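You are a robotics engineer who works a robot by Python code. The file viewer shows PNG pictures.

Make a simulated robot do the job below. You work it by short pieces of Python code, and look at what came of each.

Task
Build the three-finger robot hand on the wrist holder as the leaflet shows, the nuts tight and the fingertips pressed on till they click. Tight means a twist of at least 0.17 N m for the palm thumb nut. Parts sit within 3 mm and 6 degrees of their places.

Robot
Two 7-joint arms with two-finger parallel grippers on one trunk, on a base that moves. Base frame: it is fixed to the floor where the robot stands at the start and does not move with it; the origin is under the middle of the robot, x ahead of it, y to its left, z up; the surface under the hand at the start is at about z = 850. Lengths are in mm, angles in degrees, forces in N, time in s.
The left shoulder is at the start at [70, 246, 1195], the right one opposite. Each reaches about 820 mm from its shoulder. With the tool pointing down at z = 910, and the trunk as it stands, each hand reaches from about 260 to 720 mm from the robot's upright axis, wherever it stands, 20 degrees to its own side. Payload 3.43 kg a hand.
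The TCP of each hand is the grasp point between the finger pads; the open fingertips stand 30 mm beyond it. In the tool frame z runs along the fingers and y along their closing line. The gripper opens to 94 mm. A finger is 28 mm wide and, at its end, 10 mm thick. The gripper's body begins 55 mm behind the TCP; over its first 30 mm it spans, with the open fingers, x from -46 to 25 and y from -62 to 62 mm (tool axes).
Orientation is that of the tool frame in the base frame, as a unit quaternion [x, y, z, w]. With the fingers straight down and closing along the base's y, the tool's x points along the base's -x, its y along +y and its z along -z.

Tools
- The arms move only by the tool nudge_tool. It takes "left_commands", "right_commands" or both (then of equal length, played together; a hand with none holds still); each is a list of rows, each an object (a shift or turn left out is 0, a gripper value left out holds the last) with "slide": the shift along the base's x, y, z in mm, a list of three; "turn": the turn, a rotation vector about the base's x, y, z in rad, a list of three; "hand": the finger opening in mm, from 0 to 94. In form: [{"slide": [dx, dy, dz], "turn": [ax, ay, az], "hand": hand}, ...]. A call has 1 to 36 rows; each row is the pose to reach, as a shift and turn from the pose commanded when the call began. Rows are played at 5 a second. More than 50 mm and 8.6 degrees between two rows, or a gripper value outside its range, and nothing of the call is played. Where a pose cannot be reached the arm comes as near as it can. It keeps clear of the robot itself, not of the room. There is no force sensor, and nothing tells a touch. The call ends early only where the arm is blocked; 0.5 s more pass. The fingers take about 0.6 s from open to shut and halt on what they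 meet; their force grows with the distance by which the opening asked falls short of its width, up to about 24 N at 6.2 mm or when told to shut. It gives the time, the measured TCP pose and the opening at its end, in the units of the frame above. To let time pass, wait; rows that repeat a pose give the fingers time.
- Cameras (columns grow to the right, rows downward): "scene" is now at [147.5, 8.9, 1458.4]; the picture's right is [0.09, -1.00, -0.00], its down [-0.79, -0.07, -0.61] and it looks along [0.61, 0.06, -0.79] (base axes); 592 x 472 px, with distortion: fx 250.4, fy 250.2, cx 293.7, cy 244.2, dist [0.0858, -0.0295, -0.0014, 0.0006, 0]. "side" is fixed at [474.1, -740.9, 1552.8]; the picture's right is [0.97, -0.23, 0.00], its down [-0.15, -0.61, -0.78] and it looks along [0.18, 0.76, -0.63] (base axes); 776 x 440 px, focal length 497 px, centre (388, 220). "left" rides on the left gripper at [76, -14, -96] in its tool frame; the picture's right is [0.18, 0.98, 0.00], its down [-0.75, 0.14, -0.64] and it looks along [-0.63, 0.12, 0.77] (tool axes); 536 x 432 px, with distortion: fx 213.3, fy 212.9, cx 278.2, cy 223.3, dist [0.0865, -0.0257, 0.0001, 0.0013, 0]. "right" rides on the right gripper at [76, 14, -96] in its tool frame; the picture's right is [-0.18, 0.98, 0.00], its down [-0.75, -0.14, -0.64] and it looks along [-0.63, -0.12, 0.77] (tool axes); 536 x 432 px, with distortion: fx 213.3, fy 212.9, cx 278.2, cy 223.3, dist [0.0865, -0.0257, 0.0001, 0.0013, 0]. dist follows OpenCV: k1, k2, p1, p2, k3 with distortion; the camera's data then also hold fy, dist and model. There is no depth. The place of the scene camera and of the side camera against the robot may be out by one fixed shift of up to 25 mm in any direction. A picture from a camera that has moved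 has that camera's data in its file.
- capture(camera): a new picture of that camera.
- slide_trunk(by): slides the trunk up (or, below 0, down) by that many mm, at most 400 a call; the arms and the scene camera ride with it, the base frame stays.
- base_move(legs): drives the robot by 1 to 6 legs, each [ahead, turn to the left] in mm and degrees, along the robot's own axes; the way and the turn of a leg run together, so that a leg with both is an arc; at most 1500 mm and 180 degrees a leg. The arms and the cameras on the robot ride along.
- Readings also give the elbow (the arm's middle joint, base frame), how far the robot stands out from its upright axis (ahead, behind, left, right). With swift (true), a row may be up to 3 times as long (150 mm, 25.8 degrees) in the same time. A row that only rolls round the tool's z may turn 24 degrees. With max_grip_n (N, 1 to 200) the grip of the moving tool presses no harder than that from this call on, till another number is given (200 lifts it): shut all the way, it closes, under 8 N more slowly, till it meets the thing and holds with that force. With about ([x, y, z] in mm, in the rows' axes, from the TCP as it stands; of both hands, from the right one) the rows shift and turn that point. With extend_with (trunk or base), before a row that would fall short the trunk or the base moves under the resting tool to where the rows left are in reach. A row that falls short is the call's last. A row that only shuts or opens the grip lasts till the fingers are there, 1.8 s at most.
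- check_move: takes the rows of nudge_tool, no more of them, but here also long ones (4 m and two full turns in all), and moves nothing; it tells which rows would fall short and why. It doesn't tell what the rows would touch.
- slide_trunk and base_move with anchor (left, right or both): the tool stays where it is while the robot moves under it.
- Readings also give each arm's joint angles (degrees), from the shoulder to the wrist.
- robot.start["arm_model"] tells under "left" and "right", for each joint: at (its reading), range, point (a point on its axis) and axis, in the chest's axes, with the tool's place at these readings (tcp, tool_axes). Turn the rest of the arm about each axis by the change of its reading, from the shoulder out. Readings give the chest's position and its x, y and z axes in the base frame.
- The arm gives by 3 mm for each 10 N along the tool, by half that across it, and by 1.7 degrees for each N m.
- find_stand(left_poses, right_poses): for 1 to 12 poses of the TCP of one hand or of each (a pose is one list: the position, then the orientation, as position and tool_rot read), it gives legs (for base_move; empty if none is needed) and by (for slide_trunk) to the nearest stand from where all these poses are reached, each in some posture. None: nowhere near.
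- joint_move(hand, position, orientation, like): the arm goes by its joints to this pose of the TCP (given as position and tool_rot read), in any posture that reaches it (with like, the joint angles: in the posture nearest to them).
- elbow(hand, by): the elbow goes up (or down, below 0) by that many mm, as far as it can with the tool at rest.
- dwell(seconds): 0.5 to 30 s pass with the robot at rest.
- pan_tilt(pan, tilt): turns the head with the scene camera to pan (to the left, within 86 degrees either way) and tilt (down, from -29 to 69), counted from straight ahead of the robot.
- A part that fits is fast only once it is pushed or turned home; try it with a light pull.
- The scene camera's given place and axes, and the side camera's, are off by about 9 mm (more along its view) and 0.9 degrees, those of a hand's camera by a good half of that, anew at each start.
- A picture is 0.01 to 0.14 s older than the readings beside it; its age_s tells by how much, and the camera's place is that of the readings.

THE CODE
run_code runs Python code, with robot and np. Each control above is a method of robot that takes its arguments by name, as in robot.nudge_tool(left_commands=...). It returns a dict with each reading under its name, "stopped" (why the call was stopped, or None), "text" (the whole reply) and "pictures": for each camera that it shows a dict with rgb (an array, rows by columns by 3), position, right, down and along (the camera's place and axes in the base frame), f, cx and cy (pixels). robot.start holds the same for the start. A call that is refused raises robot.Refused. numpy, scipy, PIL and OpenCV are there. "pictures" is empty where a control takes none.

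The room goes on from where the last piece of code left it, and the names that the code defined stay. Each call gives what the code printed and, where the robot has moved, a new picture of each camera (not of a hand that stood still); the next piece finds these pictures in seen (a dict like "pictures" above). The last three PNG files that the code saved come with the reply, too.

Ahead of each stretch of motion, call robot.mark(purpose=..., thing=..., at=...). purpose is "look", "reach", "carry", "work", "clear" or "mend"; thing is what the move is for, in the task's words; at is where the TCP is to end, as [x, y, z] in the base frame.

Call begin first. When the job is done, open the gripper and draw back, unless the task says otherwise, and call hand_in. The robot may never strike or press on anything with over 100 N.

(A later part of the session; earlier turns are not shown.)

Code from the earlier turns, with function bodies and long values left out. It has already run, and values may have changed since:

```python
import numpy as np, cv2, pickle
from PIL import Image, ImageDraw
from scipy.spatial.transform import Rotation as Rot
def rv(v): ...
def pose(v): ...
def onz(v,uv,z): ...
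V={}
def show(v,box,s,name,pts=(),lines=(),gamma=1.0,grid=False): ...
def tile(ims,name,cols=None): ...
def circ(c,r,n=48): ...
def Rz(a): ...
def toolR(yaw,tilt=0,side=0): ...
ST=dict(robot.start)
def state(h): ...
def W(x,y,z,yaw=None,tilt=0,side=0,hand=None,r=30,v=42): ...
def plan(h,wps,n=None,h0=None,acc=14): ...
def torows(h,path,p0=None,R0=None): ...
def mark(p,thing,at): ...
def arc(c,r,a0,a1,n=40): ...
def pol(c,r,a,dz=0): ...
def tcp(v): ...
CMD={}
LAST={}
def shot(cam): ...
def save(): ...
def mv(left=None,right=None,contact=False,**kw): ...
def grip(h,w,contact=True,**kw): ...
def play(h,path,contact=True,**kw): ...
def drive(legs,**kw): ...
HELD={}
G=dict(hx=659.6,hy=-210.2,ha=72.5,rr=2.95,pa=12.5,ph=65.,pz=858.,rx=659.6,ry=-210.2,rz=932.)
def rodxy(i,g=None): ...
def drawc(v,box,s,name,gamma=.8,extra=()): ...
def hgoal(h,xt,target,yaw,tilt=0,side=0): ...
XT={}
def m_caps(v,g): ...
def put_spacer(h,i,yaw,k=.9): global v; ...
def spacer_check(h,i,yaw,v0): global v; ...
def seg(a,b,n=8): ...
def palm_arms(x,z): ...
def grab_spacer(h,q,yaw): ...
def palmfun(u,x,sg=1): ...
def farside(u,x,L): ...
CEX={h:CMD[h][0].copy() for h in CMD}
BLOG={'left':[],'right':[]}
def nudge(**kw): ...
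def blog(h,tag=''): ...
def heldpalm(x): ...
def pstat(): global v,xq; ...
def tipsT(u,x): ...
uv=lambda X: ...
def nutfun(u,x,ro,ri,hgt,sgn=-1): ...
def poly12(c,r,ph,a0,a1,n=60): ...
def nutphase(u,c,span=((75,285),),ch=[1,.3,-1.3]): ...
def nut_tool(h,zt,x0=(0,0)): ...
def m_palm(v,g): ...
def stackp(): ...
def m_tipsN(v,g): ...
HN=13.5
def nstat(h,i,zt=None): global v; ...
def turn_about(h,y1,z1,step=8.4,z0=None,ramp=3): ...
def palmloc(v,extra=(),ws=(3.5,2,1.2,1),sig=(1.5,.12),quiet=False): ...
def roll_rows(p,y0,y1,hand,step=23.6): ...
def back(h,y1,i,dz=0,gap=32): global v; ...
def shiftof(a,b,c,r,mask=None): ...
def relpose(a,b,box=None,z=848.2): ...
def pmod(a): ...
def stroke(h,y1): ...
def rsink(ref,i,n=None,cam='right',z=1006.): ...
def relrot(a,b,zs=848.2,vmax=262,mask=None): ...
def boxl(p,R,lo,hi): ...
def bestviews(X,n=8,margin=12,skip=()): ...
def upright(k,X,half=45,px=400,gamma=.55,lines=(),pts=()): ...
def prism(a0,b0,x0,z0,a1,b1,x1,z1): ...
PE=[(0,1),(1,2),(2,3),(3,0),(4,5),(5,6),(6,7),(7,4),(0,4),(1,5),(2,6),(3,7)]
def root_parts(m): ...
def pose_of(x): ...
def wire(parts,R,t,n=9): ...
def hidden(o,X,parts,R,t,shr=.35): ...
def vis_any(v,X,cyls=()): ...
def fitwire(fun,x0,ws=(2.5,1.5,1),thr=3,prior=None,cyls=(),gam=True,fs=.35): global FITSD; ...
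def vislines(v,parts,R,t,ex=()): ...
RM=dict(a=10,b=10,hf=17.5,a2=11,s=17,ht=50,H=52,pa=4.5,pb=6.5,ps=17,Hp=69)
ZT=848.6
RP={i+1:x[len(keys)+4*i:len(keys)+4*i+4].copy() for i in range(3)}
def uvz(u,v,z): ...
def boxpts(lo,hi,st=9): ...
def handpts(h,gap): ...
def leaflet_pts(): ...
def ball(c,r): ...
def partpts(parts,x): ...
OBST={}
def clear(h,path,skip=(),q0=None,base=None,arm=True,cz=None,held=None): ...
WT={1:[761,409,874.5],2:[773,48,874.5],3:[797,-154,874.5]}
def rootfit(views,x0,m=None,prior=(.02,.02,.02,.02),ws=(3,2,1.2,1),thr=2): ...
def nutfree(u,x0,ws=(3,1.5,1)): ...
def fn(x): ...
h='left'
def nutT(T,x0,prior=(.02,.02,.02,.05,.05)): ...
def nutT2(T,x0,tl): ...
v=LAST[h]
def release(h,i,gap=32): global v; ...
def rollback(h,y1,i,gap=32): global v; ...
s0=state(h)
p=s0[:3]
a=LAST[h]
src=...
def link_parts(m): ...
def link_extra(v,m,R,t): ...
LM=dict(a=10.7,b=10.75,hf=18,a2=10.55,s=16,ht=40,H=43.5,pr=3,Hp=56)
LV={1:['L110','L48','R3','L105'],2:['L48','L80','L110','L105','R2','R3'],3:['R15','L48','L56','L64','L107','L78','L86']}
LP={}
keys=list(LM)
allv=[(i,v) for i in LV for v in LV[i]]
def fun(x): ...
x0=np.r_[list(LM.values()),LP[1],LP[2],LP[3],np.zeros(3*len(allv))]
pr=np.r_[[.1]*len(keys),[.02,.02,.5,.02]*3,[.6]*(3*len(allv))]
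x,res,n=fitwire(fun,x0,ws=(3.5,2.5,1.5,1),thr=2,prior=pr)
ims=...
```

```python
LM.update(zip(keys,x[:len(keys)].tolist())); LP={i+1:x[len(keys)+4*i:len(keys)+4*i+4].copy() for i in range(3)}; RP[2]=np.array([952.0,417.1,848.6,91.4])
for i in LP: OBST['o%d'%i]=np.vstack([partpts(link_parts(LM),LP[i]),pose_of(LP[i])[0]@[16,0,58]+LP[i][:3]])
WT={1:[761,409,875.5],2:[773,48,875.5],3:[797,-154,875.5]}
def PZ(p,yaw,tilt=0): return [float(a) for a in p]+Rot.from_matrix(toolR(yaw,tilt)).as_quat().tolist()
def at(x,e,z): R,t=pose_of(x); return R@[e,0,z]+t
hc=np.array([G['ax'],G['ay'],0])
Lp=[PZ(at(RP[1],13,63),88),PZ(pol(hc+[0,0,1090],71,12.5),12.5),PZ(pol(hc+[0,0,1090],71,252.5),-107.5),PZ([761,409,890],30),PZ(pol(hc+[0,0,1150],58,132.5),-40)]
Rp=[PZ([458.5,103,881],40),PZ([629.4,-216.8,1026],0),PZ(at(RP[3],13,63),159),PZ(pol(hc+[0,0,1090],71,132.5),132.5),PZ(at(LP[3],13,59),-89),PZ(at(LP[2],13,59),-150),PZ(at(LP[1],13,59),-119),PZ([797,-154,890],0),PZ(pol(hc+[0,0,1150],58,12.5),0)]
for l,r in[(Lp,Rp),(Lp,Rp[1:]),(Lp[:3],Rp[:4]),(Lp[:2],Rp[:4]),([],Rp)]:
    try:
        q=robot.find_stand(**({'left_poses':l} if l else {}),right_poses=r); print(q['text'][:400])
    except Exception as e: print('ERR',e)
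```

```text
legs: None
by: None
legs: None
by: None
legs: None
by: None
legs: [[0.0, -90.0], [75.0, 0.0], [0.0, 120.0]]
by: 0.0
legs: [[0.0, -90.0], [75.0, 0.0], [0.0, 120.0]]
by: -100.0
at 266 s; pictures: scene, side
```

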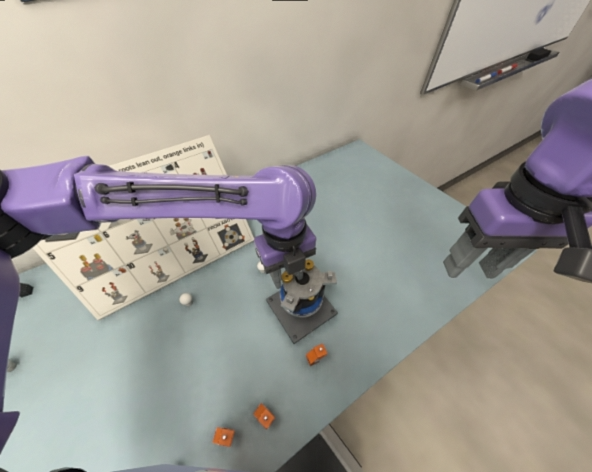

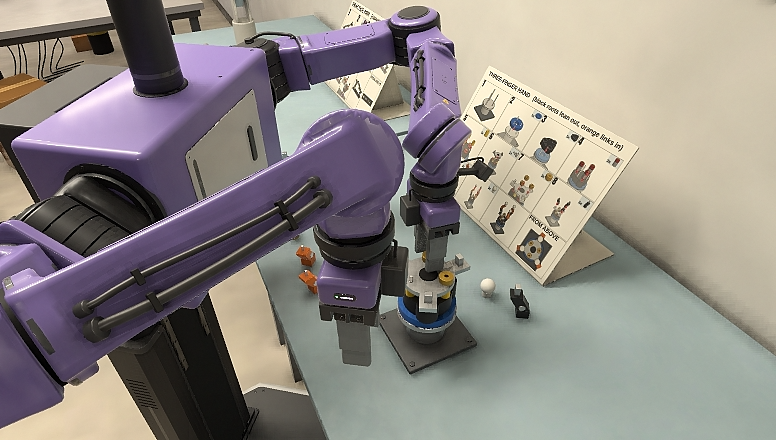

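```python
def checkat(stand,h,seq,dz=0,verbose=True):
    b=ST['robot x, y, heading']; d=b[2]-stand[2]; Q=Rz(d); o0=np.array([stand[0],stand[1],0]); o1=np.array([b[0],b[1],0])
    path=[]; prev=state(h)
    for nm,p,yaw,*tl in seq:
        s=np.r_[Q@(np.array(p,float)-o0)+o1-[0,0,dz],yaw+d,tl[0] if tl else 0,0]
        n=max(1,int(np.ceil(abs(s[3]-prev[3])/120)))
        for k in range(1,n+1): path.append((nm,np.r_[prev+(s-prev)*k/n,40]))
        prev=s
    r=robot.check_move(**{h+'_commands':torows(h,np.array([p for _,p in path]))}); t=r['text']
    if 'every row' in t: return 'ok'
    import re
    m=re.search(r'fall short: row ([\d, ]+)',t); ids=[int(a) for a in m.group(1).replace(' ','').split(',') if a] if m else []
    return str([path[i-1][0] for i in ids])+' '+t[t.find('('):][:110]
def up(p,dz): return np.array(p,float)+[0,0,dz]
PA,PB,PC=[pol(hc+[0,0,1054],71,a) for a in(12.5,132.5,252.5)]
nF=np.array([458.5,103,881]); r1=np.r_[rodxy(1)[:2],1026]
def seqR(stand):
    o=np.array([stand[0],stand[1],0]); park=o+Rz(stand[2])@(Rz(25.2)@(CMD['right'][0]-[277,-38.6,0]))
    return [[('park',park,stand[2]+3),('via',[520,-120,1060],20),('nFup',up(nF,60),30),('nF',nF,30),('nFup',up(nF,80),30),('r1',up(r1,30),30),('r1',r1,20),('roll',r1,-300)],
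            [('park',park,stand[2]+3),('r1',up(r1,40),-170),('root3up',up(at(RP[3],13,63),60),-201),('root3',at(RP[3],13,63),-201),('PBup',up(PB,50),-227.5),('PB',PB,-227.5),('o3up',up(at(LP[3],13,59),90),-89),('o3',at(LP[3],13,59),-89),('o2',at(LP[2],13,59),-150),('o1',at(LP[1],13,59),-119),('PA',up(PA,80),-167.5),('PC',up(PC,80),-287.5)]]
def seqL(stand):
    return [[('n',[720,120,1080],20),('PAup',up(PA,45),12.5),('PA',PA,12.5),('PAup',up(PA,70),12.5),('via',[640,200,1060],50),('root1up',up(at(RP[1],13,63),60),88),('root1',at(RP[1],13,63),88),('via',[640,150,1100],0),('PCup',up(PC,60),-107.5),('PC',PC,-107.5)],
            [('n',[720,120,1080],20),('w1',[761,409,890],20),('via',[720,120,1150],0),('PB',up(PB,90),-20),('PA',up(PA,90),-20),('w2',[773,48,890],0)]]
for stand in [(245,-106,5),(220,-110,5),(200,-110,5),(215,-90,0),(200,-100,-3),(190,-130,10)]:
    print(stand)
    for s in seqR(stand): print('   R',checkat(stand,'right',s))
    for s in seqL(stand): print('   L',checkat(stand,'left',s))
```

```text
(245, -106, 5)
   R ['nFup', 'nF', 'nFup'] (row 3: the arm would meet the robot's body; short by 23.0 mm and 1.0 degrees; another posture of the arm reac
   R ['PA', 'PC'] (row 13: the arm would meet the other arm; short by 249.0 mm and 30.0 degrees; another posture of the arm reac
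   L ['PCup', 'PC'] (row 10: the arm would meet the other arm; short by 53.0 mm and 13.0 degrees; no clear posture reaches the las
   L ok
(220, -110, 5)
   R ['r1', 'r1', 'roll', 'roll', 'roll'] (row 6: the arm would meet the other arm; short by 196.0 mm and 0.0 degrees; another posture of the arm reache
   R ['PA', 'PC'] (row 13: the arm would meet the other arm; short by 284.0 mm and 34.0 degrees; another posture of the arm reac
   L ['PCup', 'PC'] (row 10: the arm would meet the other arm; short by 51.0 mm and 12.0 degrees; no clear posture reaches the las
   L ok
(200, -110, 5)
   R ['r1', 'r1', 'roll', 'roll', 'roll'] (row 6: the arm would meet the other arm; short by 246.0 mm and 0.0 degrees; another posture of the arm reache
   R ['PA', 'PC'] (row 13: the arm would meet the other arm; short by 338.0 mm and 41.0 degrees; another posture of the arm reac
   L ['PCup', 'PC'] (row 10: the arm would meet the other arm; short by 42.0 mm and 10.0 degrees; no clear posture reaches the las
   L ok
(215, -90, 0)
   R ['r1', 'r1', 'roll', 'roll', 'roll'] (row 6: the arm would meet the other arm; short by 198.0 mm and 0.0 degrees; another posture of the arm reache
   R ['PA', 'PC'] (row 13: the arm would meet the other arm; short by 286.0 mm and 35.0 degrees; another posture of the arm reac
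   L ['PCup', 'PC'] (row 10: the arm would meet the other arm; short by 25.0 mm and 6.0 degrees; no clear posture reaches the last
   L ok
(200, -100, -3)
   R ['nF', 'nFup', 'r1', 'r1', 'roll', 'roll', 'roll'] (row 4: the arm would meet the robot's body; short by 30.0 mm and 0.0 degrees; another posture of the arm reac
   R ['PBup', 'PB', 'o3up', 'o3up', 'PA', 'PC'] (row 6: the arm would meet the other arm; short by 47.0 mm and 4.0 degrees; another posture of the arm reaches
   L ok
   L ok
(190, -130, 10)
   R ['nFup', 'nF', 'nFup', 'r1'] (row 3: the arm would meet the other arm; short by 215.0 mm and 9.0 degrees; another posture of the arm reache
   R ['PA', 'PC'] (row 13: the arm would meet the other arm; short by 385.0 mm and 47.0 degrees; another posture of the arm reac
   L ['PCup', 'PC'] (row 10: the arm would meet the other arm; short by 59.0 mm and 15.0 degrees; no clear posture reaches the las
   L ['PA'] (row 6: the arm would meet the robot's body; short by 13.0 mm and 0.0 degrees; another posture of the arm reac
at 266 s; pictures: scene, side
```

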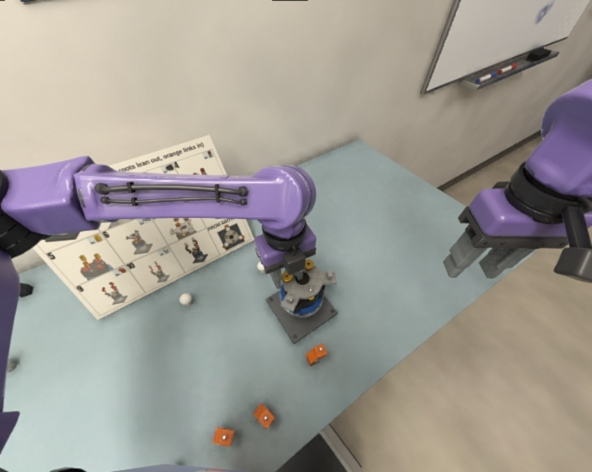

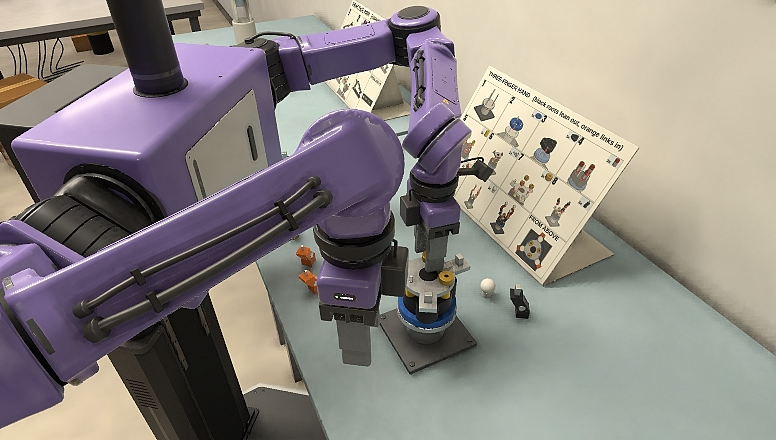

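```python
h='left'; GE,GZ=11.,63.
g=at(RP[2],GE,GZ); yw=RP[2][3]; s0=state(h)
L_=[W(s0[0],s0[1]+3,1078,-163,r=25,v=46),W(735,110,1075,-60,hand=42,r=120,v=46),W(*uvz(870,195,1030),40,r=80,v=46),W(g[0],g[1],g[2]+75,yw,r=30,v=46),W(g[0],g[1],g[2]+42,yw,v=12)]
path=plan(h,L_); print(len(path),g); clear(h,np.vstack([path[2:],[[*g,yw,0,0,42]]]))
r=mv(left=L_,check=True)
if 'every row' in r['text']:
    mark('reach','black finger root',g); mv(left=L_); v=LAST[h]
    xr=rootfit([v],RP[2],prior=(.02,.02,.5,.02))
    tile([upright(v,xr[:3]+[0,8,35],48,600,lines=vislines(v,root_parts(RM),*pose_of(xr)))],'a.png')
```

```text
36 [951.73 428.1  911.6 ]
{'wall': (31.4, 33), 'table': (33.4, 34), 'leaflet': (28.4, 30), 'stack': (35.6, 0), 'root2': (10.1, 34), 'arm-wall': (26.2, 33)}
q end [101.  80.  55.  54. -49. -86. 112.   0.] max ik err 0.0
36 rows; every row is in reach
L113  [952.56 427.65 953.37  91.2    0.4    0.14] dev [ 0.91 -0.48 -0.25] [ 0.44  0.17 -0.22] gap 41.7 q [110  82  55  56 -51 -94 117] cz 1198.2 t 273.8
root [950.9  416.89 848.97  91.71] 0.22 167 sd [0.06 0.17 0.31 0.21]
at 274 s; pictures: scene, left, side, a.png
```

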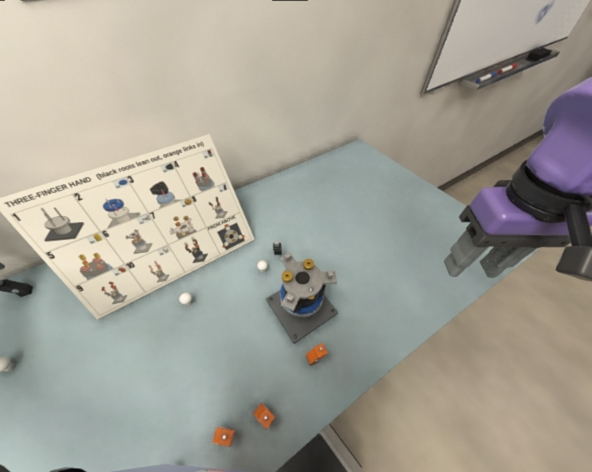

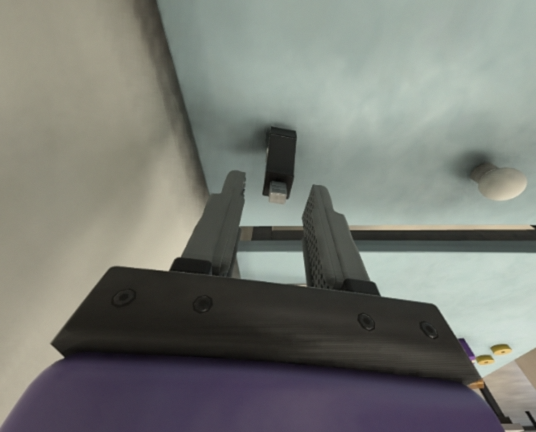

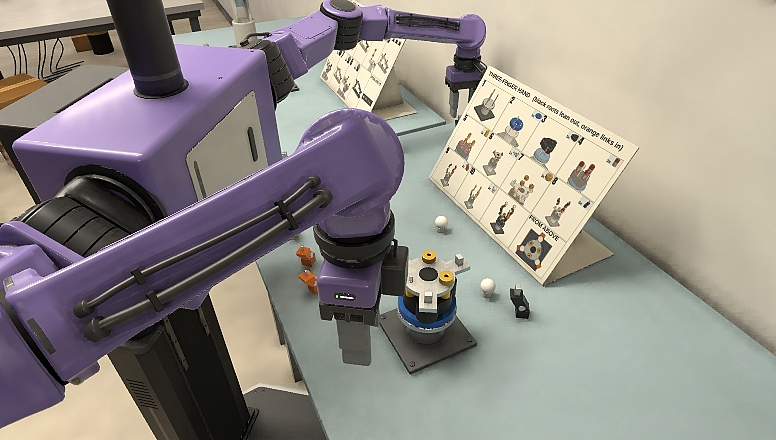

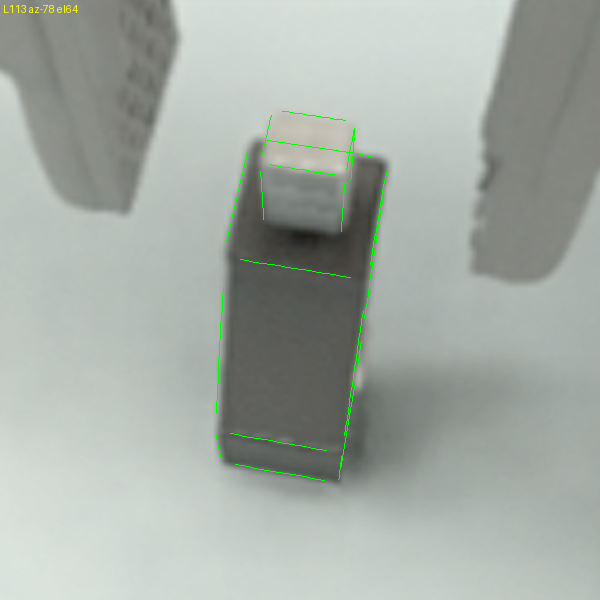

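```python
xr[2]=848.7; g=at(xr,GE,GZ); yw=91.6
mv(left=[W(g[0]+.3,g[1],g[2]+14,yw,r=8,v=14),W(g[0]+.3,g[1],g[2],yw,v=7)]); v0=LAST[h]
xa=rootfit([v0],xr,prior=(.02,.02,.5,.02)); p,R=tcp(v0); print('foot in tool',(xa[:3]-p)@R)
grip(h,0); v=LAST[h]
src='''
FLIP=np.diag([-1.,1,-1])
def inhand(x):
    """x=[foot in tool xyz, turn about z, about x, about y] -> pose of the part in the tool frame (lean along -x of the tool)"""
    return rv([np.radians(x[4]),np.radians(x[5]),0])@Rz(x[3])@FLIP,np.array(x[:3],float)
def heldfit(v,kind,x0,prior=(.05,.05,.6,.5,.5,.4),name=None):
    T=v+'t'
    def fn(x):
        R,t=inhand(x)
        return [(T,root_parts(RM),R,t,[])] if kind=='root' else [(T,link_parts(LM),R,t,link_extra(T,LM,R,t))]
    x,res,n=fitwire(fn,x0,ws=(2.5,1.5,1),thr=2,prior=np.array(prior)); print('held',kind,x,res,n,'sd',FITSD)
    if name: show(T,(235,125,325,250),7,name,gamma=.55 if kind=='root' else .9,lines=vislines(*fn(x)[0]))
    return x
'''
open('lib15.py','w').write(src); exec(src)
XH={}; XH[h]=heldfit(v,'root',[GE,0,GZ,0,0,0],name='a.png')
```

```text
L114  [950.4  428.21 911.46  91.7   -0.12  -0.04] dev [-0.65  0.45 -0.33] [-0.18 -0.07  0.14] gap 41.7 q [104  80  52  54 -48 -85 112] cz 1198.2 t 275.2
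root [951.88 416.78 848.82  92.3 ] 0.22 160 sd [0.05 0.14 0.18 0.18]
foot in tool [11.33 -1.1  62.67]
L115  [950.4  428.21 911.46  91.7   -0.12  -0.04] dev [0.48 0.55 0.57] [-0.04 -0.13  0.04] gap 21.1 q [104  80  52  54 -48 -85 112] cz 1198.2 t 276.1
held root [11.34  0.29 63.29 -0.13 -0.52  0.15] 0.24 157 sd [0.13 0.08 0.31 0.29 0.13 0.25]
at 276 s; pictures: scene, left, side, a.png
```

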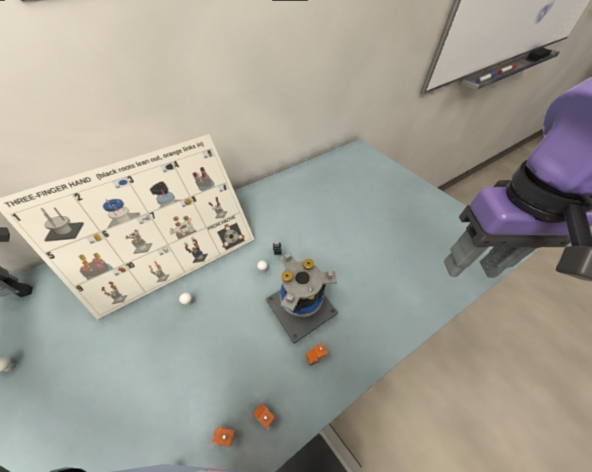

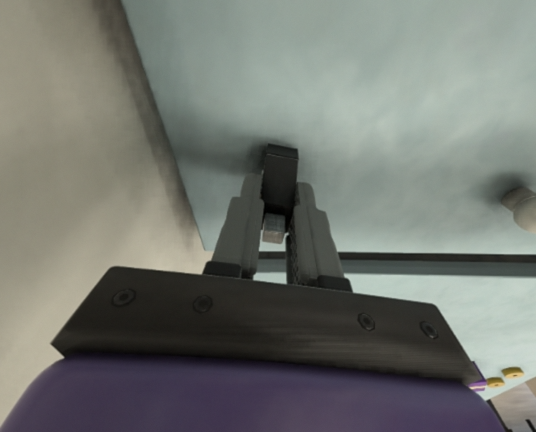

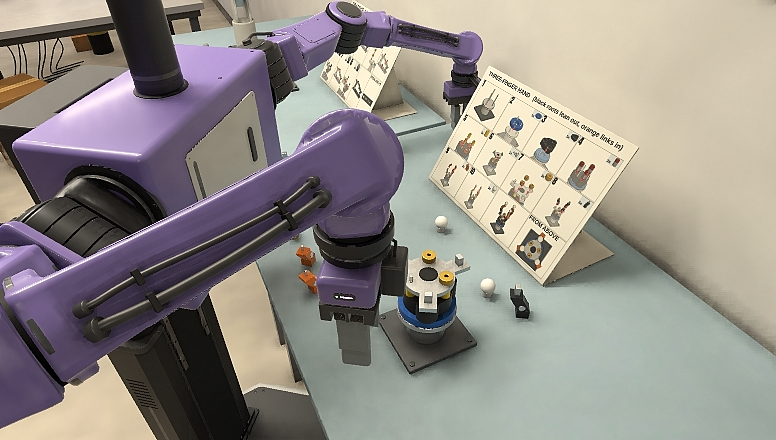

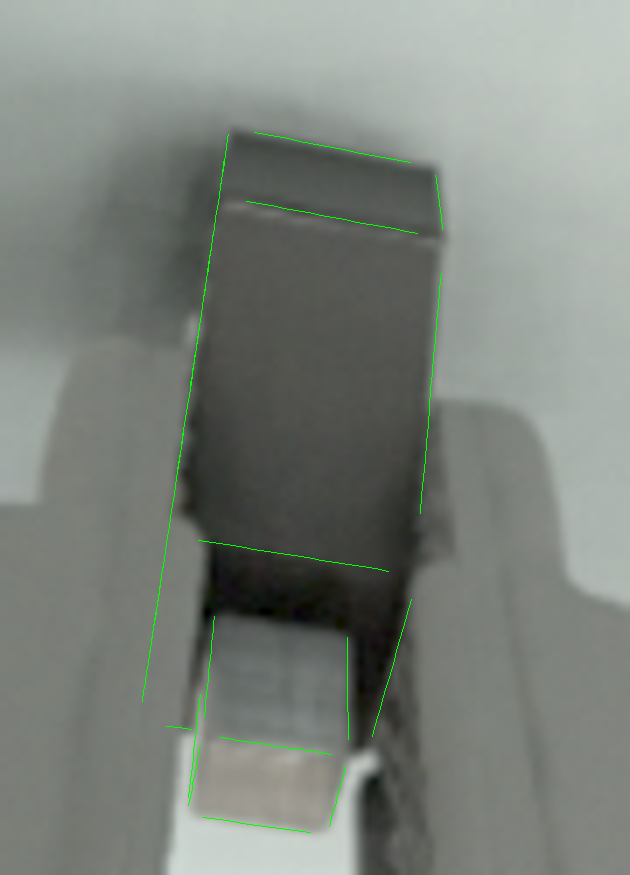

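```python
import re
def rob(stand,ahead,left,z): return np.array([stand[0],stand[1],0])+Rz(stand[2])@[ahead,left,z]
def checkat(stand,h,seq,dz=0,other=None):
    b=ST['robot x, y, heading']; d=b[2]-stand[2]; Q=Rz(d); o0=np.array([stand[0],stand[1],0]); o1=np.array([b[0],b[1],0])
    path=[]; prev=state(h); cv=lambda p,yaw,tl:np.r_[Q@(np.array(p,float)-o0)+o1-[0,0,dz],yaw+d,tl,0]
    for nm,p,yaw,*tl in seq:
        s=cv(p,yaw,tl[0] if tl else 0); n=max(1,int(np.ceil(abs(s[3]-prev[3])/120)))
        for k in range(1,n+1): path.append((nm,np.r_[prev+(s-prev)*k/n,40]))
        prev=s
    kw={h+'_commands':torows(h,np.array([p for _,p in path]))}
    if other is not None:
        o='left' if h=='right' else 'right'; kw[o+'_commands']=torows(o,np.array([np.r_[cv(other[0],other[1],0),40]]*len(path)))
    t=robot.check_move(**kw)['text']
    if 'every row' in t: return 'ok'
    m=re.search(r'(\w+) hand would fall short: row ([\d, ]+)',t); ids=[int(a) for a in m.group(2).replace(' ','').split(',') if a] if m else []
    return (m.group(1) if m else '')+str([path[i-1][0] for i in ids])+' '+t[t.find('('):][:100]
def seqL(stand):
    n0=rob(stand,470,380,1030)
    return [[('n',n0,stand[2]+70),('PAup',up(PA,45),12.5),('PA',PA,12.5),('PAup',up(PA,70),12.5),('via',[640,200,1060],50),('root1up',up(at(RP[1],11,63),60),88),('root1',at(RP[1],11,63),88),('via',[640,150,1100],0),('PCup',up(PC,60),-107.5),('PC',PC,-107.5)],
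            [('n',n0,stand[2]+70),('w1',[761,409,890],20),('via',[720,120,1150],0),('PB',up(PB,90),-20),('PA',up(PA,90),-20),('w2',[773,48,890],0)]]
for stand in [(245,-106,5),(225,-100,5),(200,-110,5),(215,-90,0),(200,-100,0),(190,-80,0),(190,-130,10)]:
    print(stand)
    for s in seqR(stand): print('   R',checkat(stand,'right',s))
    for s in seqL(stand): print('   L',checkat(stand,'left',s,other=(rob(stand,330,-430,1150),stand[2]-60)))
```

```text
(245, -106, 5)
   R right['nFup', 'nF', 'nFup'] (row 3: the arm would meet the robot's body; short by 23.0 mm and 1.0 degrees; another posture of th
   R ok
   L ok
   L ok
(225, -100, 5)
   R ok
   R ok
   L ok
   L ok
(200, -110, 5)
   R ok
   R ok
   L ok
   L ok
(215, -90, 0)
   R ok
   R ok
   L ok
   L ok
(200, -100, 0)
   R ok
   R ok
   L ok
   L ok
(190, -80, 0)
   R ok
   R ok
   L ok
   L ok
(190, -130, 10)
   R ok
   R ok
   L left['PCup', 'PC'] (row 9: the arm would meet the robot's body; short by 13.0 mm and 3.0 degrees; no clear posture reac
   L left['PA'] (row 5: the arm would meet the robot's body; short by 5.0 mm and 0.0 degrees; another posture of the
at 276 s; pictures: scene, side
```

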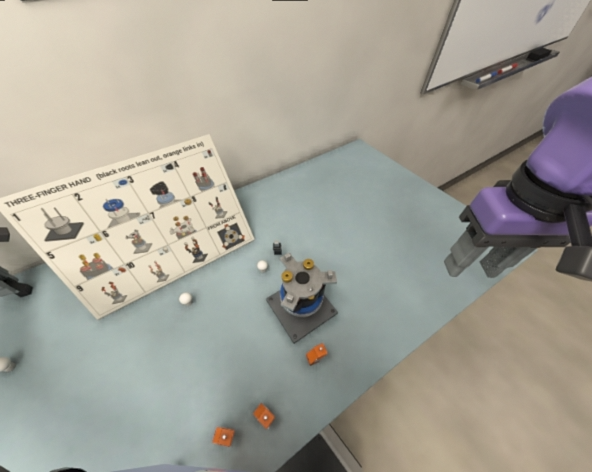

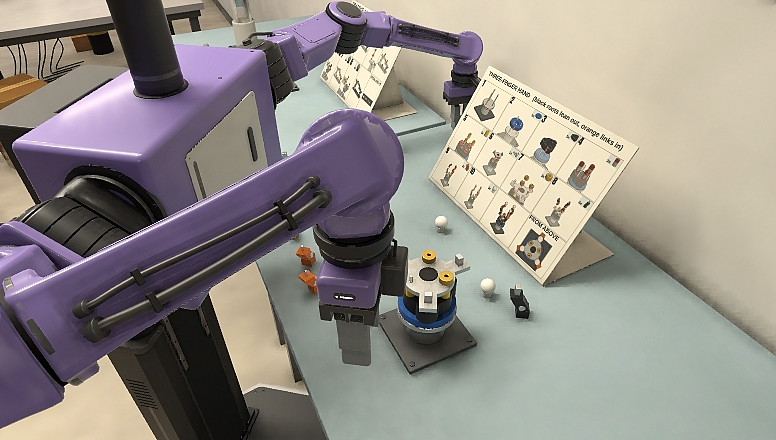

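```python
dv=shot('side'); sv=shot('scene')
b=np.array([277,-38.6,0]); A=lambda r,z:arc(b+[0,0,z],r,20,100,30)
show(dv,(150,0,520,240),4,'a.png',lines=[A(560,848),A(700,848),A(560,1000)],gamma=.8)
ims=[Image.fromarray(V[k]['rgb']) for k in('L104','L0','S1','L24')]; tile(ims,'b.png',2)
print(onz(dv,(243,45),848),onz(dv,(350,108),848))
```

```text
[ 361.36 1372.67  848.  ] [685.02 693.8  848.  ]
at 276 s; pictures: a.png, b.png
```

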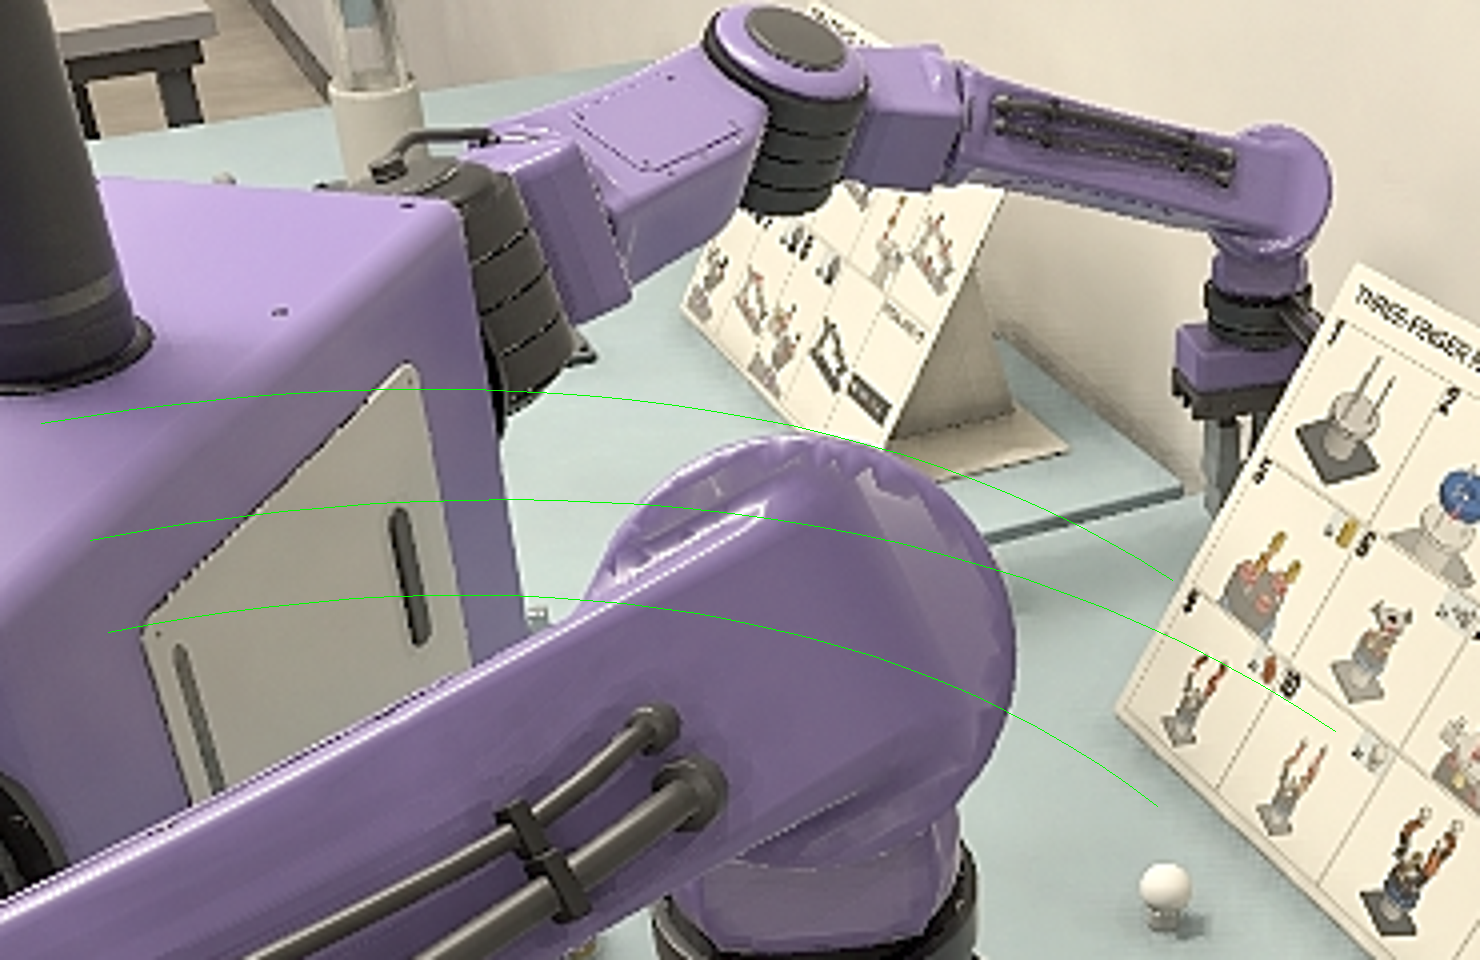

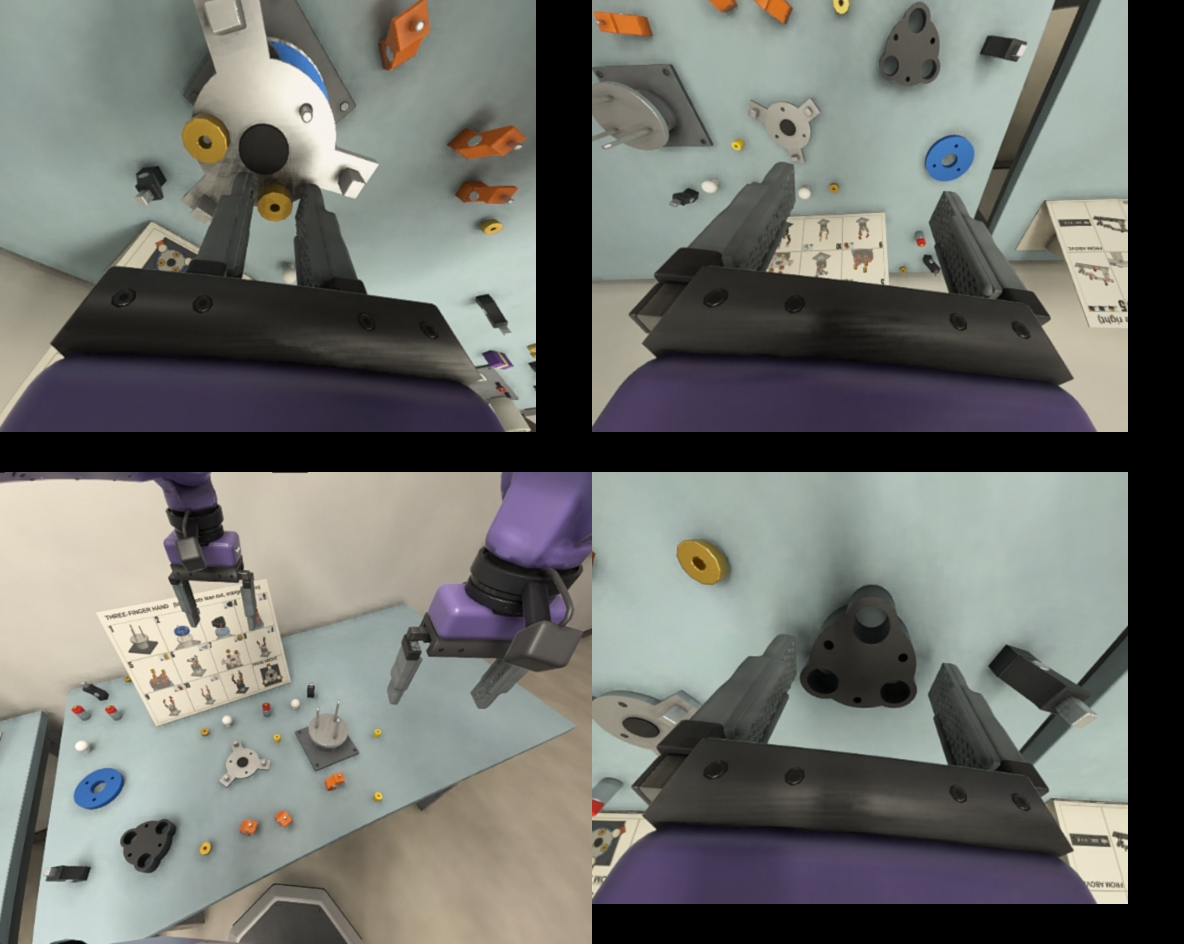

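```python
h='left'; s0=state(h); OBST.pop('root2',None)
def heldpts(h,kind):
    R,t=inhand(XH[h]); parts=root_parts(RM) if kind=='root' else link_parts(LM)
    return np.vstack([np.linspace(P[a],P[b],5) for P,_ in parts for a,b in PE])@R.T+t
e=rob(ST['robot x, y, heading'],370,440,1065)
L_=[W(s0[0]-3,s0[1],985,90,r=40,v=30),W(*uvz(870,185,1045),62,r=90),W(*e,25)]
path=plan(h,L_); print(len(path),e); clear(h,path,held=heldpts(h,'root'))
r=mv(left=L_,check=True)
if 'every row' in r['text']:
    mark('carry','black finger root',e); mv(left=L_)
    XH[h]=heldfit(LAST[h],'root',XH[h])
    b=np.array(ST['robot x, y, heading']); tgt=np.array([205,-85.]); d=b[:2]-tgt; hd=np.degrees(np.arctan2(d[1],d[0])); print(hd,np.linalg.norm(d))
    mark('reach','palm thumb nut 3',[458.5,103,881])
    drive([[0,round(hd-b[2],1)],[-round(np.linalg.norm(d),1),0],[0,round(2-hd,1)]])
```

```text
14 [ 799.13  201.99 1065.  ]
{'wall': (33.1, 0), 'table': (7.9, 0), 'leaflet': (27.7, 3), 'arm-wall': (27.9, 0)}
q end [ 118.   99.   74.  121.  -42. -128.  118.    0.] max ik err 0.0
14 rows; every row is in reach
L116  [ 799.84  202.15 1066.23   24.97   -0.24   -0.08] dev [0.82 0.19 1.42] [-0.2   0.21 -0.03] gap 21.1 q [ 120  100   72  121  -41 -129  119] cz 1198.2 t 279.5
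held root [11.61  0.32 62.7   0.12 -0.58 -0.27] 0.18 151 sd [0.13 0.07 0.33 0.26 0.13 0.26]
32.79953127261921 85.65605641167471
base [199.6, -88.2, 1.9]
L117  [ 558.54  366.35 1065.72   52.18    0.05    0.02] dev [0. 0. 0.] [-0. -0.  0.] gap 21.1 q [ 120  100   72  121  -41 -129  119] cz 1198.7 t 284.9
R31  [ 589.33 -308.46 1150.87    5.08    0.06    0.04] dev [0. 0. 0.] [-0.  0. -0.] gap 39.8 q [ 144   64   59  126   81  114 -164] cz 1198.7 t 284.9
at 285 s; pictures: scene, right, left, side
```

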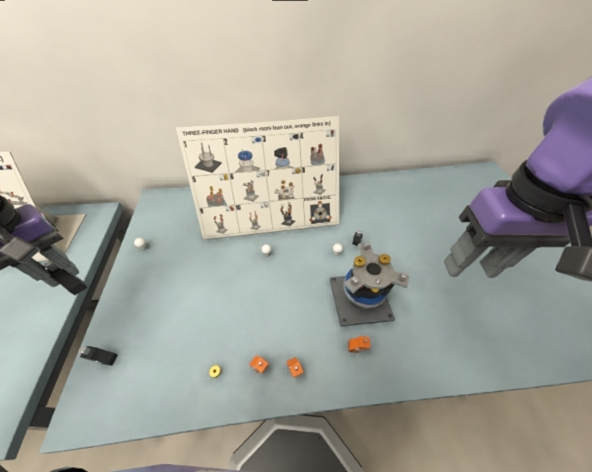

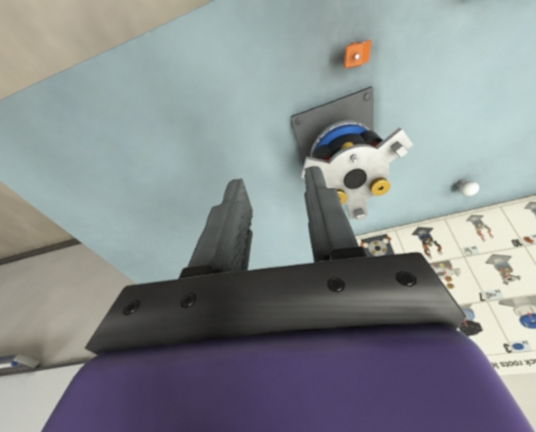

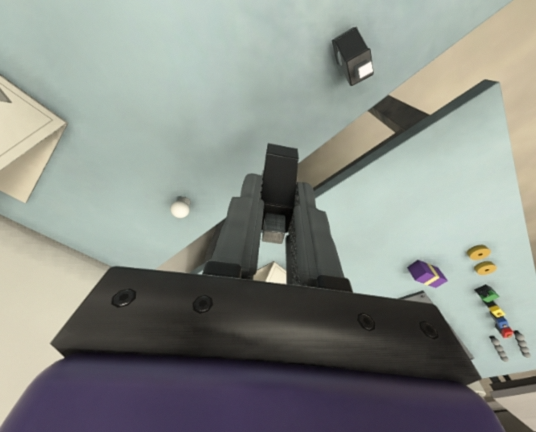

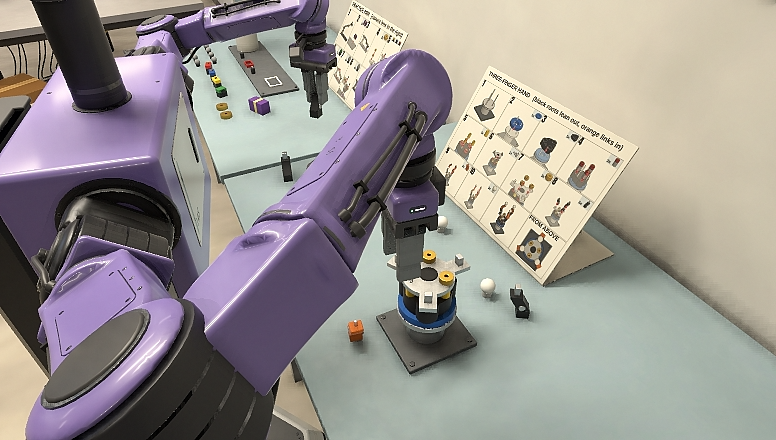

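```python
for k in('left','right'): CEX[k]=CMD[k][0].copy(); BLOG[k].clear()
HELD['R31']=[]; palmloc('R31',sig=(2.5,.2)); print(CMD['right'][0])
X=nutfree('L24',np.array([458.5,103,861.7])); X2=nutfree('L48',np.array([458.5,103,861.7])); X3=nutfree('L25',np.array([458.5,103,861.7]))
h='right'; s0=state(h); g=np.r_[X[:2],881.]
for yw in (20,35,50):
    L_=[W(530,-130,1090,12,r=110),W(g[0]+5,g[1]-5,965,yw,r=35,hand=40),W(g[0],g[1],915,yw,v=10),W(*g,yw,v=10)]
    r=mv(right=L_,check=True)
path=plan(h,L_); clear(h,path)
```

```text
R31 adj [-0.01 -0.21  0.14] [-0.81  1.75 -0.5 ] n 80 res 0.15 tcp [ 588.9  -306.55 1150.67] [5.22 0.27 0.  ]
[ 589.33 -308.46 1150.87]
nut [458.54 102.84 861.7 ] 0.24955090982479636 61 phase [13.78  0.11 11.17]
nut [458.77 104.03 861.7 ] 0.13944543320357616 61 phase [ 7.08  0.01 11.23]
nut [458.42 103.06 861.7 ] 0.1459078901117083 60 phase [13.9   0.12 11.17]
21 rows; every row is in reach
21 rows; every row is in reach
21 rows; every row is in reach
{'table': (2.8, 20), 'o1': (35.6, 20)}
q end [  95.  -21.   67.   89.   74.   77. -142.    0.] max ik err 0.0
at 285 s; pictures: scene, side
```

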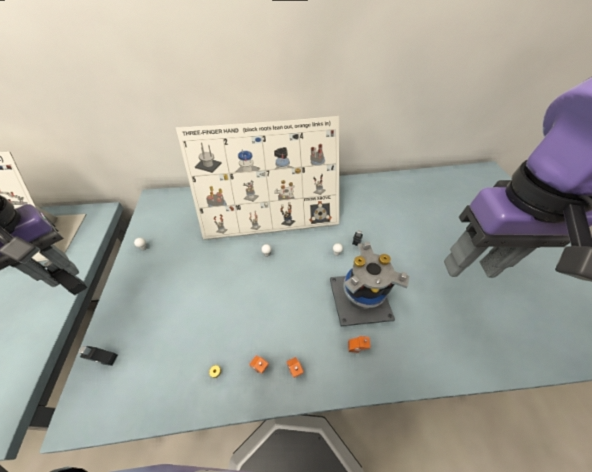

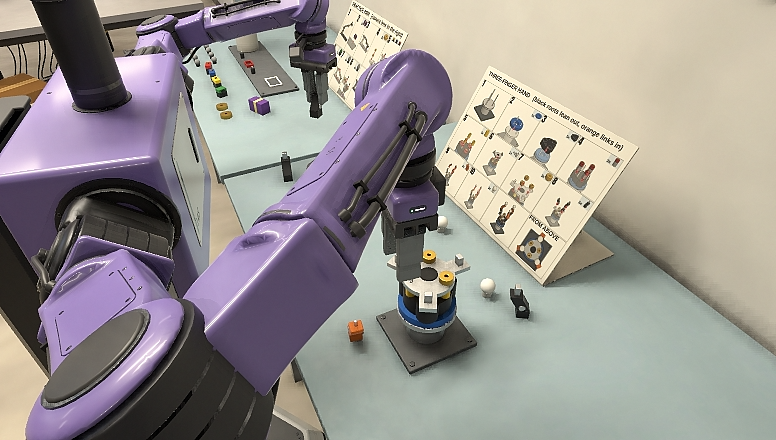

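```python
yw=13.8
L_=[W(530,-130,1090,9,r=110),W(g[0]+5,g[1]-5,965,yw,r=35,hand=40),W(g[0],g[1],903,yw,v=12)]
r=mv(right=L_+[W(*g,yw)],check=True); clear(h,plan(h,L_+[W(*g,yw)]))
if 'every row' in r['text']:
    mark('reach','palm thumb nut 3',g); mv(right=L_); v=LAST[h]; X=nutfree(v,np.array([458.5,103,861.7]))
    print(state(h)[:3]-X); show(v,(200,110,360,250),5,'a.png',gamma=.8,lines=[circ(X,11.2)])
```

```text
18 rows; every row is in reach
{'table': (2.8, 17), 'o1': (36.3, 17)}
q end [  95.  -21.   67.   89.   74.   77. -106.    0.] max ik err 0.0
R32  [457.08 103.24 902.15  13.86  -0.11   0.04] dev [-1.68  0.46 -0.98] [0.02 0.14 0.07] gap 39.8 q [ 100  -21   68   91   79   76 -105] cz 1197.3 t 288.7
nut [458.58 102.31 861.7 ] 0.1349279674624808 61 phase [13.76  0.07 11.28]
[-1.5   0.93 40.45]
at 289 s; pictures: scene, right, side, a.png
```

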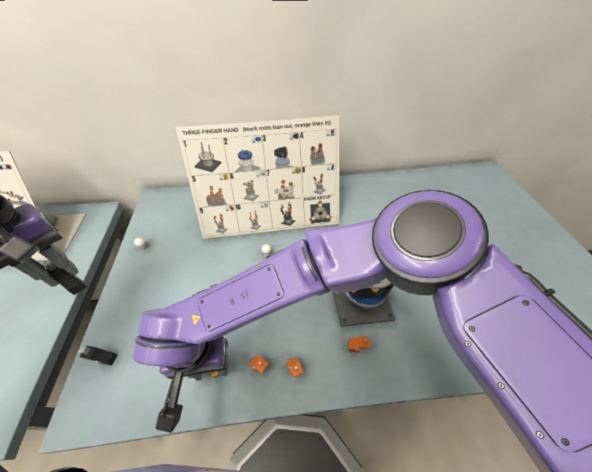

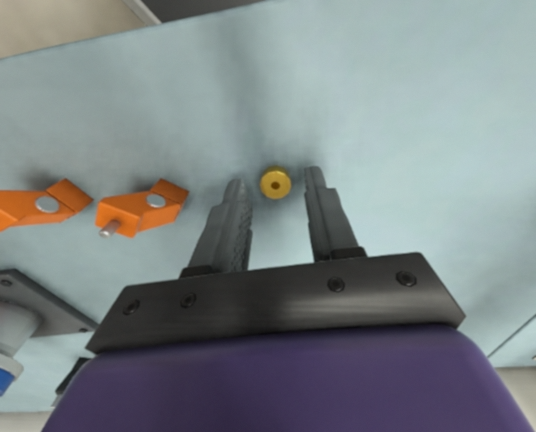

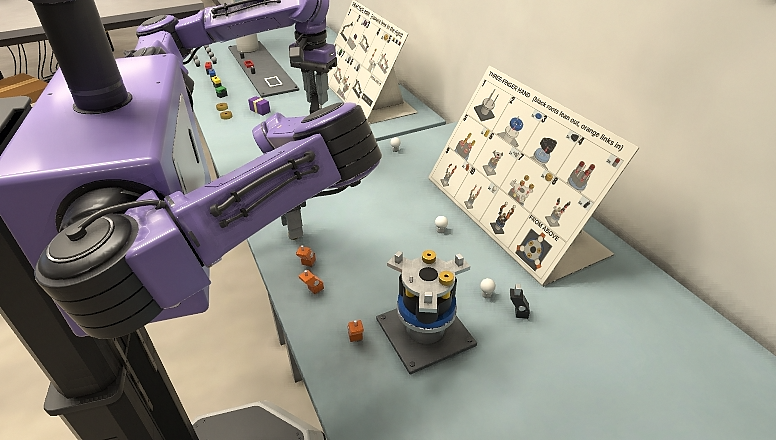

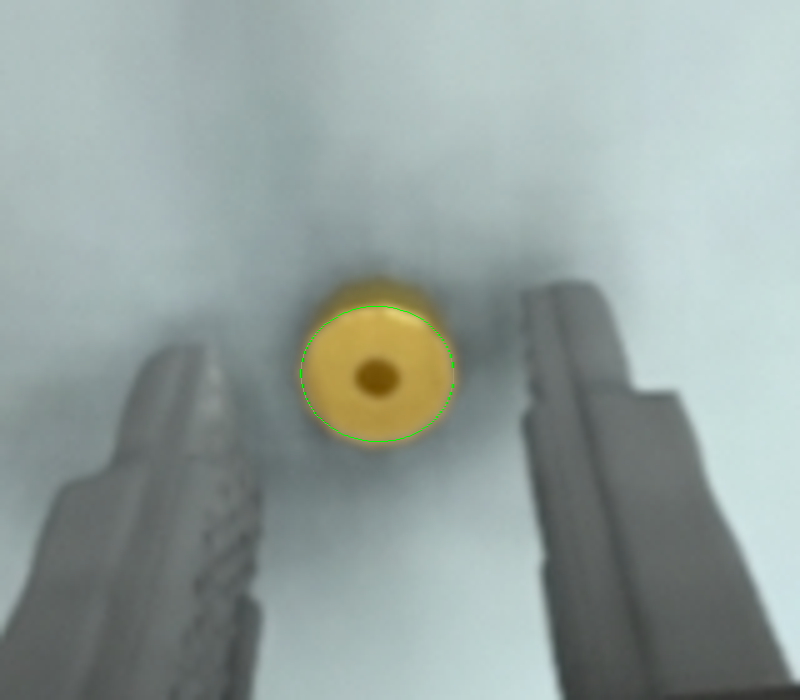

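```python
s0=state(h); g=np.r_[s0[:2]+[1.1,-0.7],881.]
mv(right=[W(*g,13.8,v=7)]); v=LAST[h]; X=nutfree(v,np.array([458.5,103,861.7])); p,R=tcp(v); print('nut top in tool',(X-p)@R)
def linkfit(views,x0,prior=(.02,.02,.02,.02),ws=(3,2,1.2,1),thr=2):
    parts=link_parts(LM)
    x,res,n=fitwire(lambda x:[(u,parts,*pose_of(x),link_extra(u,LM,*pose_of(x))) for u in views],x0,ws=ws,thr=thr,prior=np.array(prior)); print('link',x,res,n,'sd',FITSD); return x
for u in('R32',v): linkfit([u],LP[1]); linkfit([u],LP[2])
```

```text
R33  [458.9  102.68 881.41  13.82  -0.07   0.02] dev [1.19 0.24 0.68] [-0.    0.13  0.03] gap 39.8 q [  95  -21   67   90   73   77 -106] cz 1199.5 t 289.8
nut [457.9  102.69 861.7 ] 0.136988890665403 61 phase [13.9   0.07 11.26]
nut top in tool [ 0.95  0.24 19.71]
link [ 481.45   17.75  846.13 -119.34] 0.26 122 sd [0.19 0.19 0.24 0.32]
link [ 486.53  -59.33  846.87 -149.96] 0.14 81 sd [0.33 0.47 0.45 0.35]
link [ 481.03   18.02  845.62 -119.52] 0.22 116 sd [0.17 0.17 0.17 0.28]
link [ 485.84  -58.87  846.55 -150.04] 0.12 64 sd [0.32 0.46 0.39 0.32]
at 290 s; pictures: scene, right, side
```

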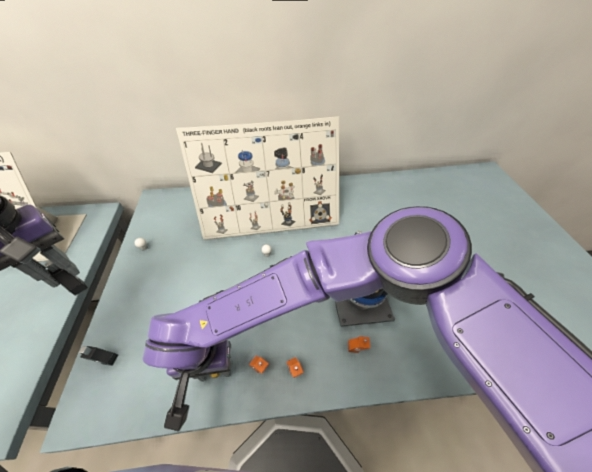

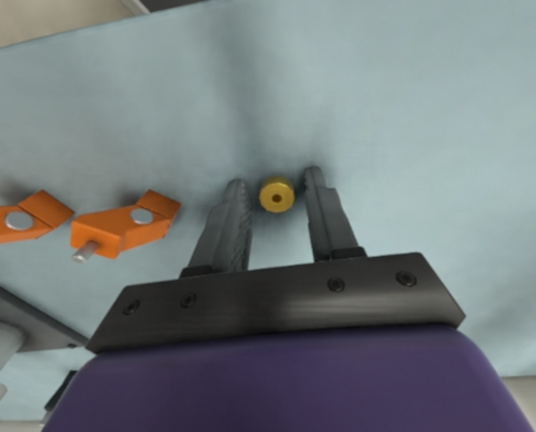

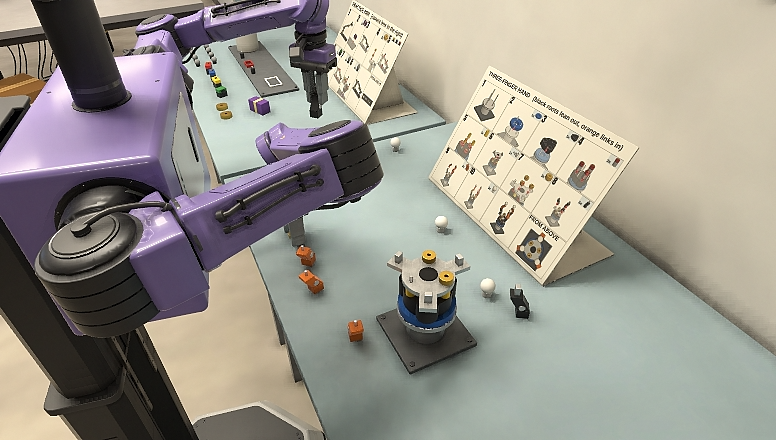

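```python
grip(h,0); XT[h]=nut_tool(h,20.2,(0.5,0)); xb=XT[h]+[0,0,HN]
if 21<ST['right_finger_gap']<22.6:
    s0=state(h); yw=15; g=hgoal(h,xb,[*rodxy(1)[:2],1005],yw)
    L_=[W(s0[0]+8,s0[1]-8,985,14,r=50),W(g[0]-25,g[1]+50,g[2]+32,yw,r=45),W(g[0],g[1],g[2]+14,yw,r=8,v=20),W(*g,yw,v=7)]
    path=plan(h,L_); clear(h,path,held=circ(xb,11))
    r=mv(right=L_+[W(*(g-[0,0,13]),yw),W(*(g-[0,0,13]),-100),W(*(g-[0,0,13]),-220),W(*(g-[0,0,13]),-315)][:1],check=True)
    if 'every row' in r['text']:
        mark('carry','palm thumb nut 3',g-[0,0,12]); mv(right=L_); v=LAST[h]; HELD[v]=[(XT[h][:2],13,XT[h][2]-1,XT[h][2]+14)]
        palmloc(v); p,R=tcp(v); XT[h]=nut_tool(h,XT[h][2],XT[h][:2]); xb=XT[h]+[0,0,HN]; print('off',p+R@xb-[*rodxy(1)[:2],1000]); blog(h)
        drawc(v,(150,60,420,280),4,'a.png',gamma=1.1)
```

```text
R34  [458.9  102.68 881.41  13.82  -0.07   0.02] dev [-0.18 -0.13  0.06] [ 0.01 -0.35 -0.04] gap 21.5 q [  95  -21   67   90   73   77 -105] cz 1199.5 t 290.3
right nut [ 0.35 -0.42] 20.2 0.24089525625873395 57
{'table': (7.8, 0), 'stack': (0.2, 15), 'o1': (56.1, 0)}
q end [ 119.   45.   64.  119.   79.   92. -153.    0.] max ik err 0.0
17 rows; every row is in reach
R35  [ 629.63 -216.7  1038.97   15.05    0.12   -0.02] dev [-0.   -0.52  0.31] [ 0.02 -0.14  0.06] gap 21.5 q [ 120   46   64  120   79   91 -153] cz 1199.4 t 293.9
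R35 adj [-0.    0.    0.09] [-0.15  0.45  0.81] n 67 res 0.13 tcp [ 629.47 -216.14 1039.78] [15.14  0.12 -0.02]
right nut [ 0.29 -0.35] 20.2 0.2748625558859281 57
off [-0.05  0.2   6.07]
bias [-0.9   0.66  0.64] mean [-0.9   0.66  0.64]
at 294 s; pictures: scene, right, side, a.png
```

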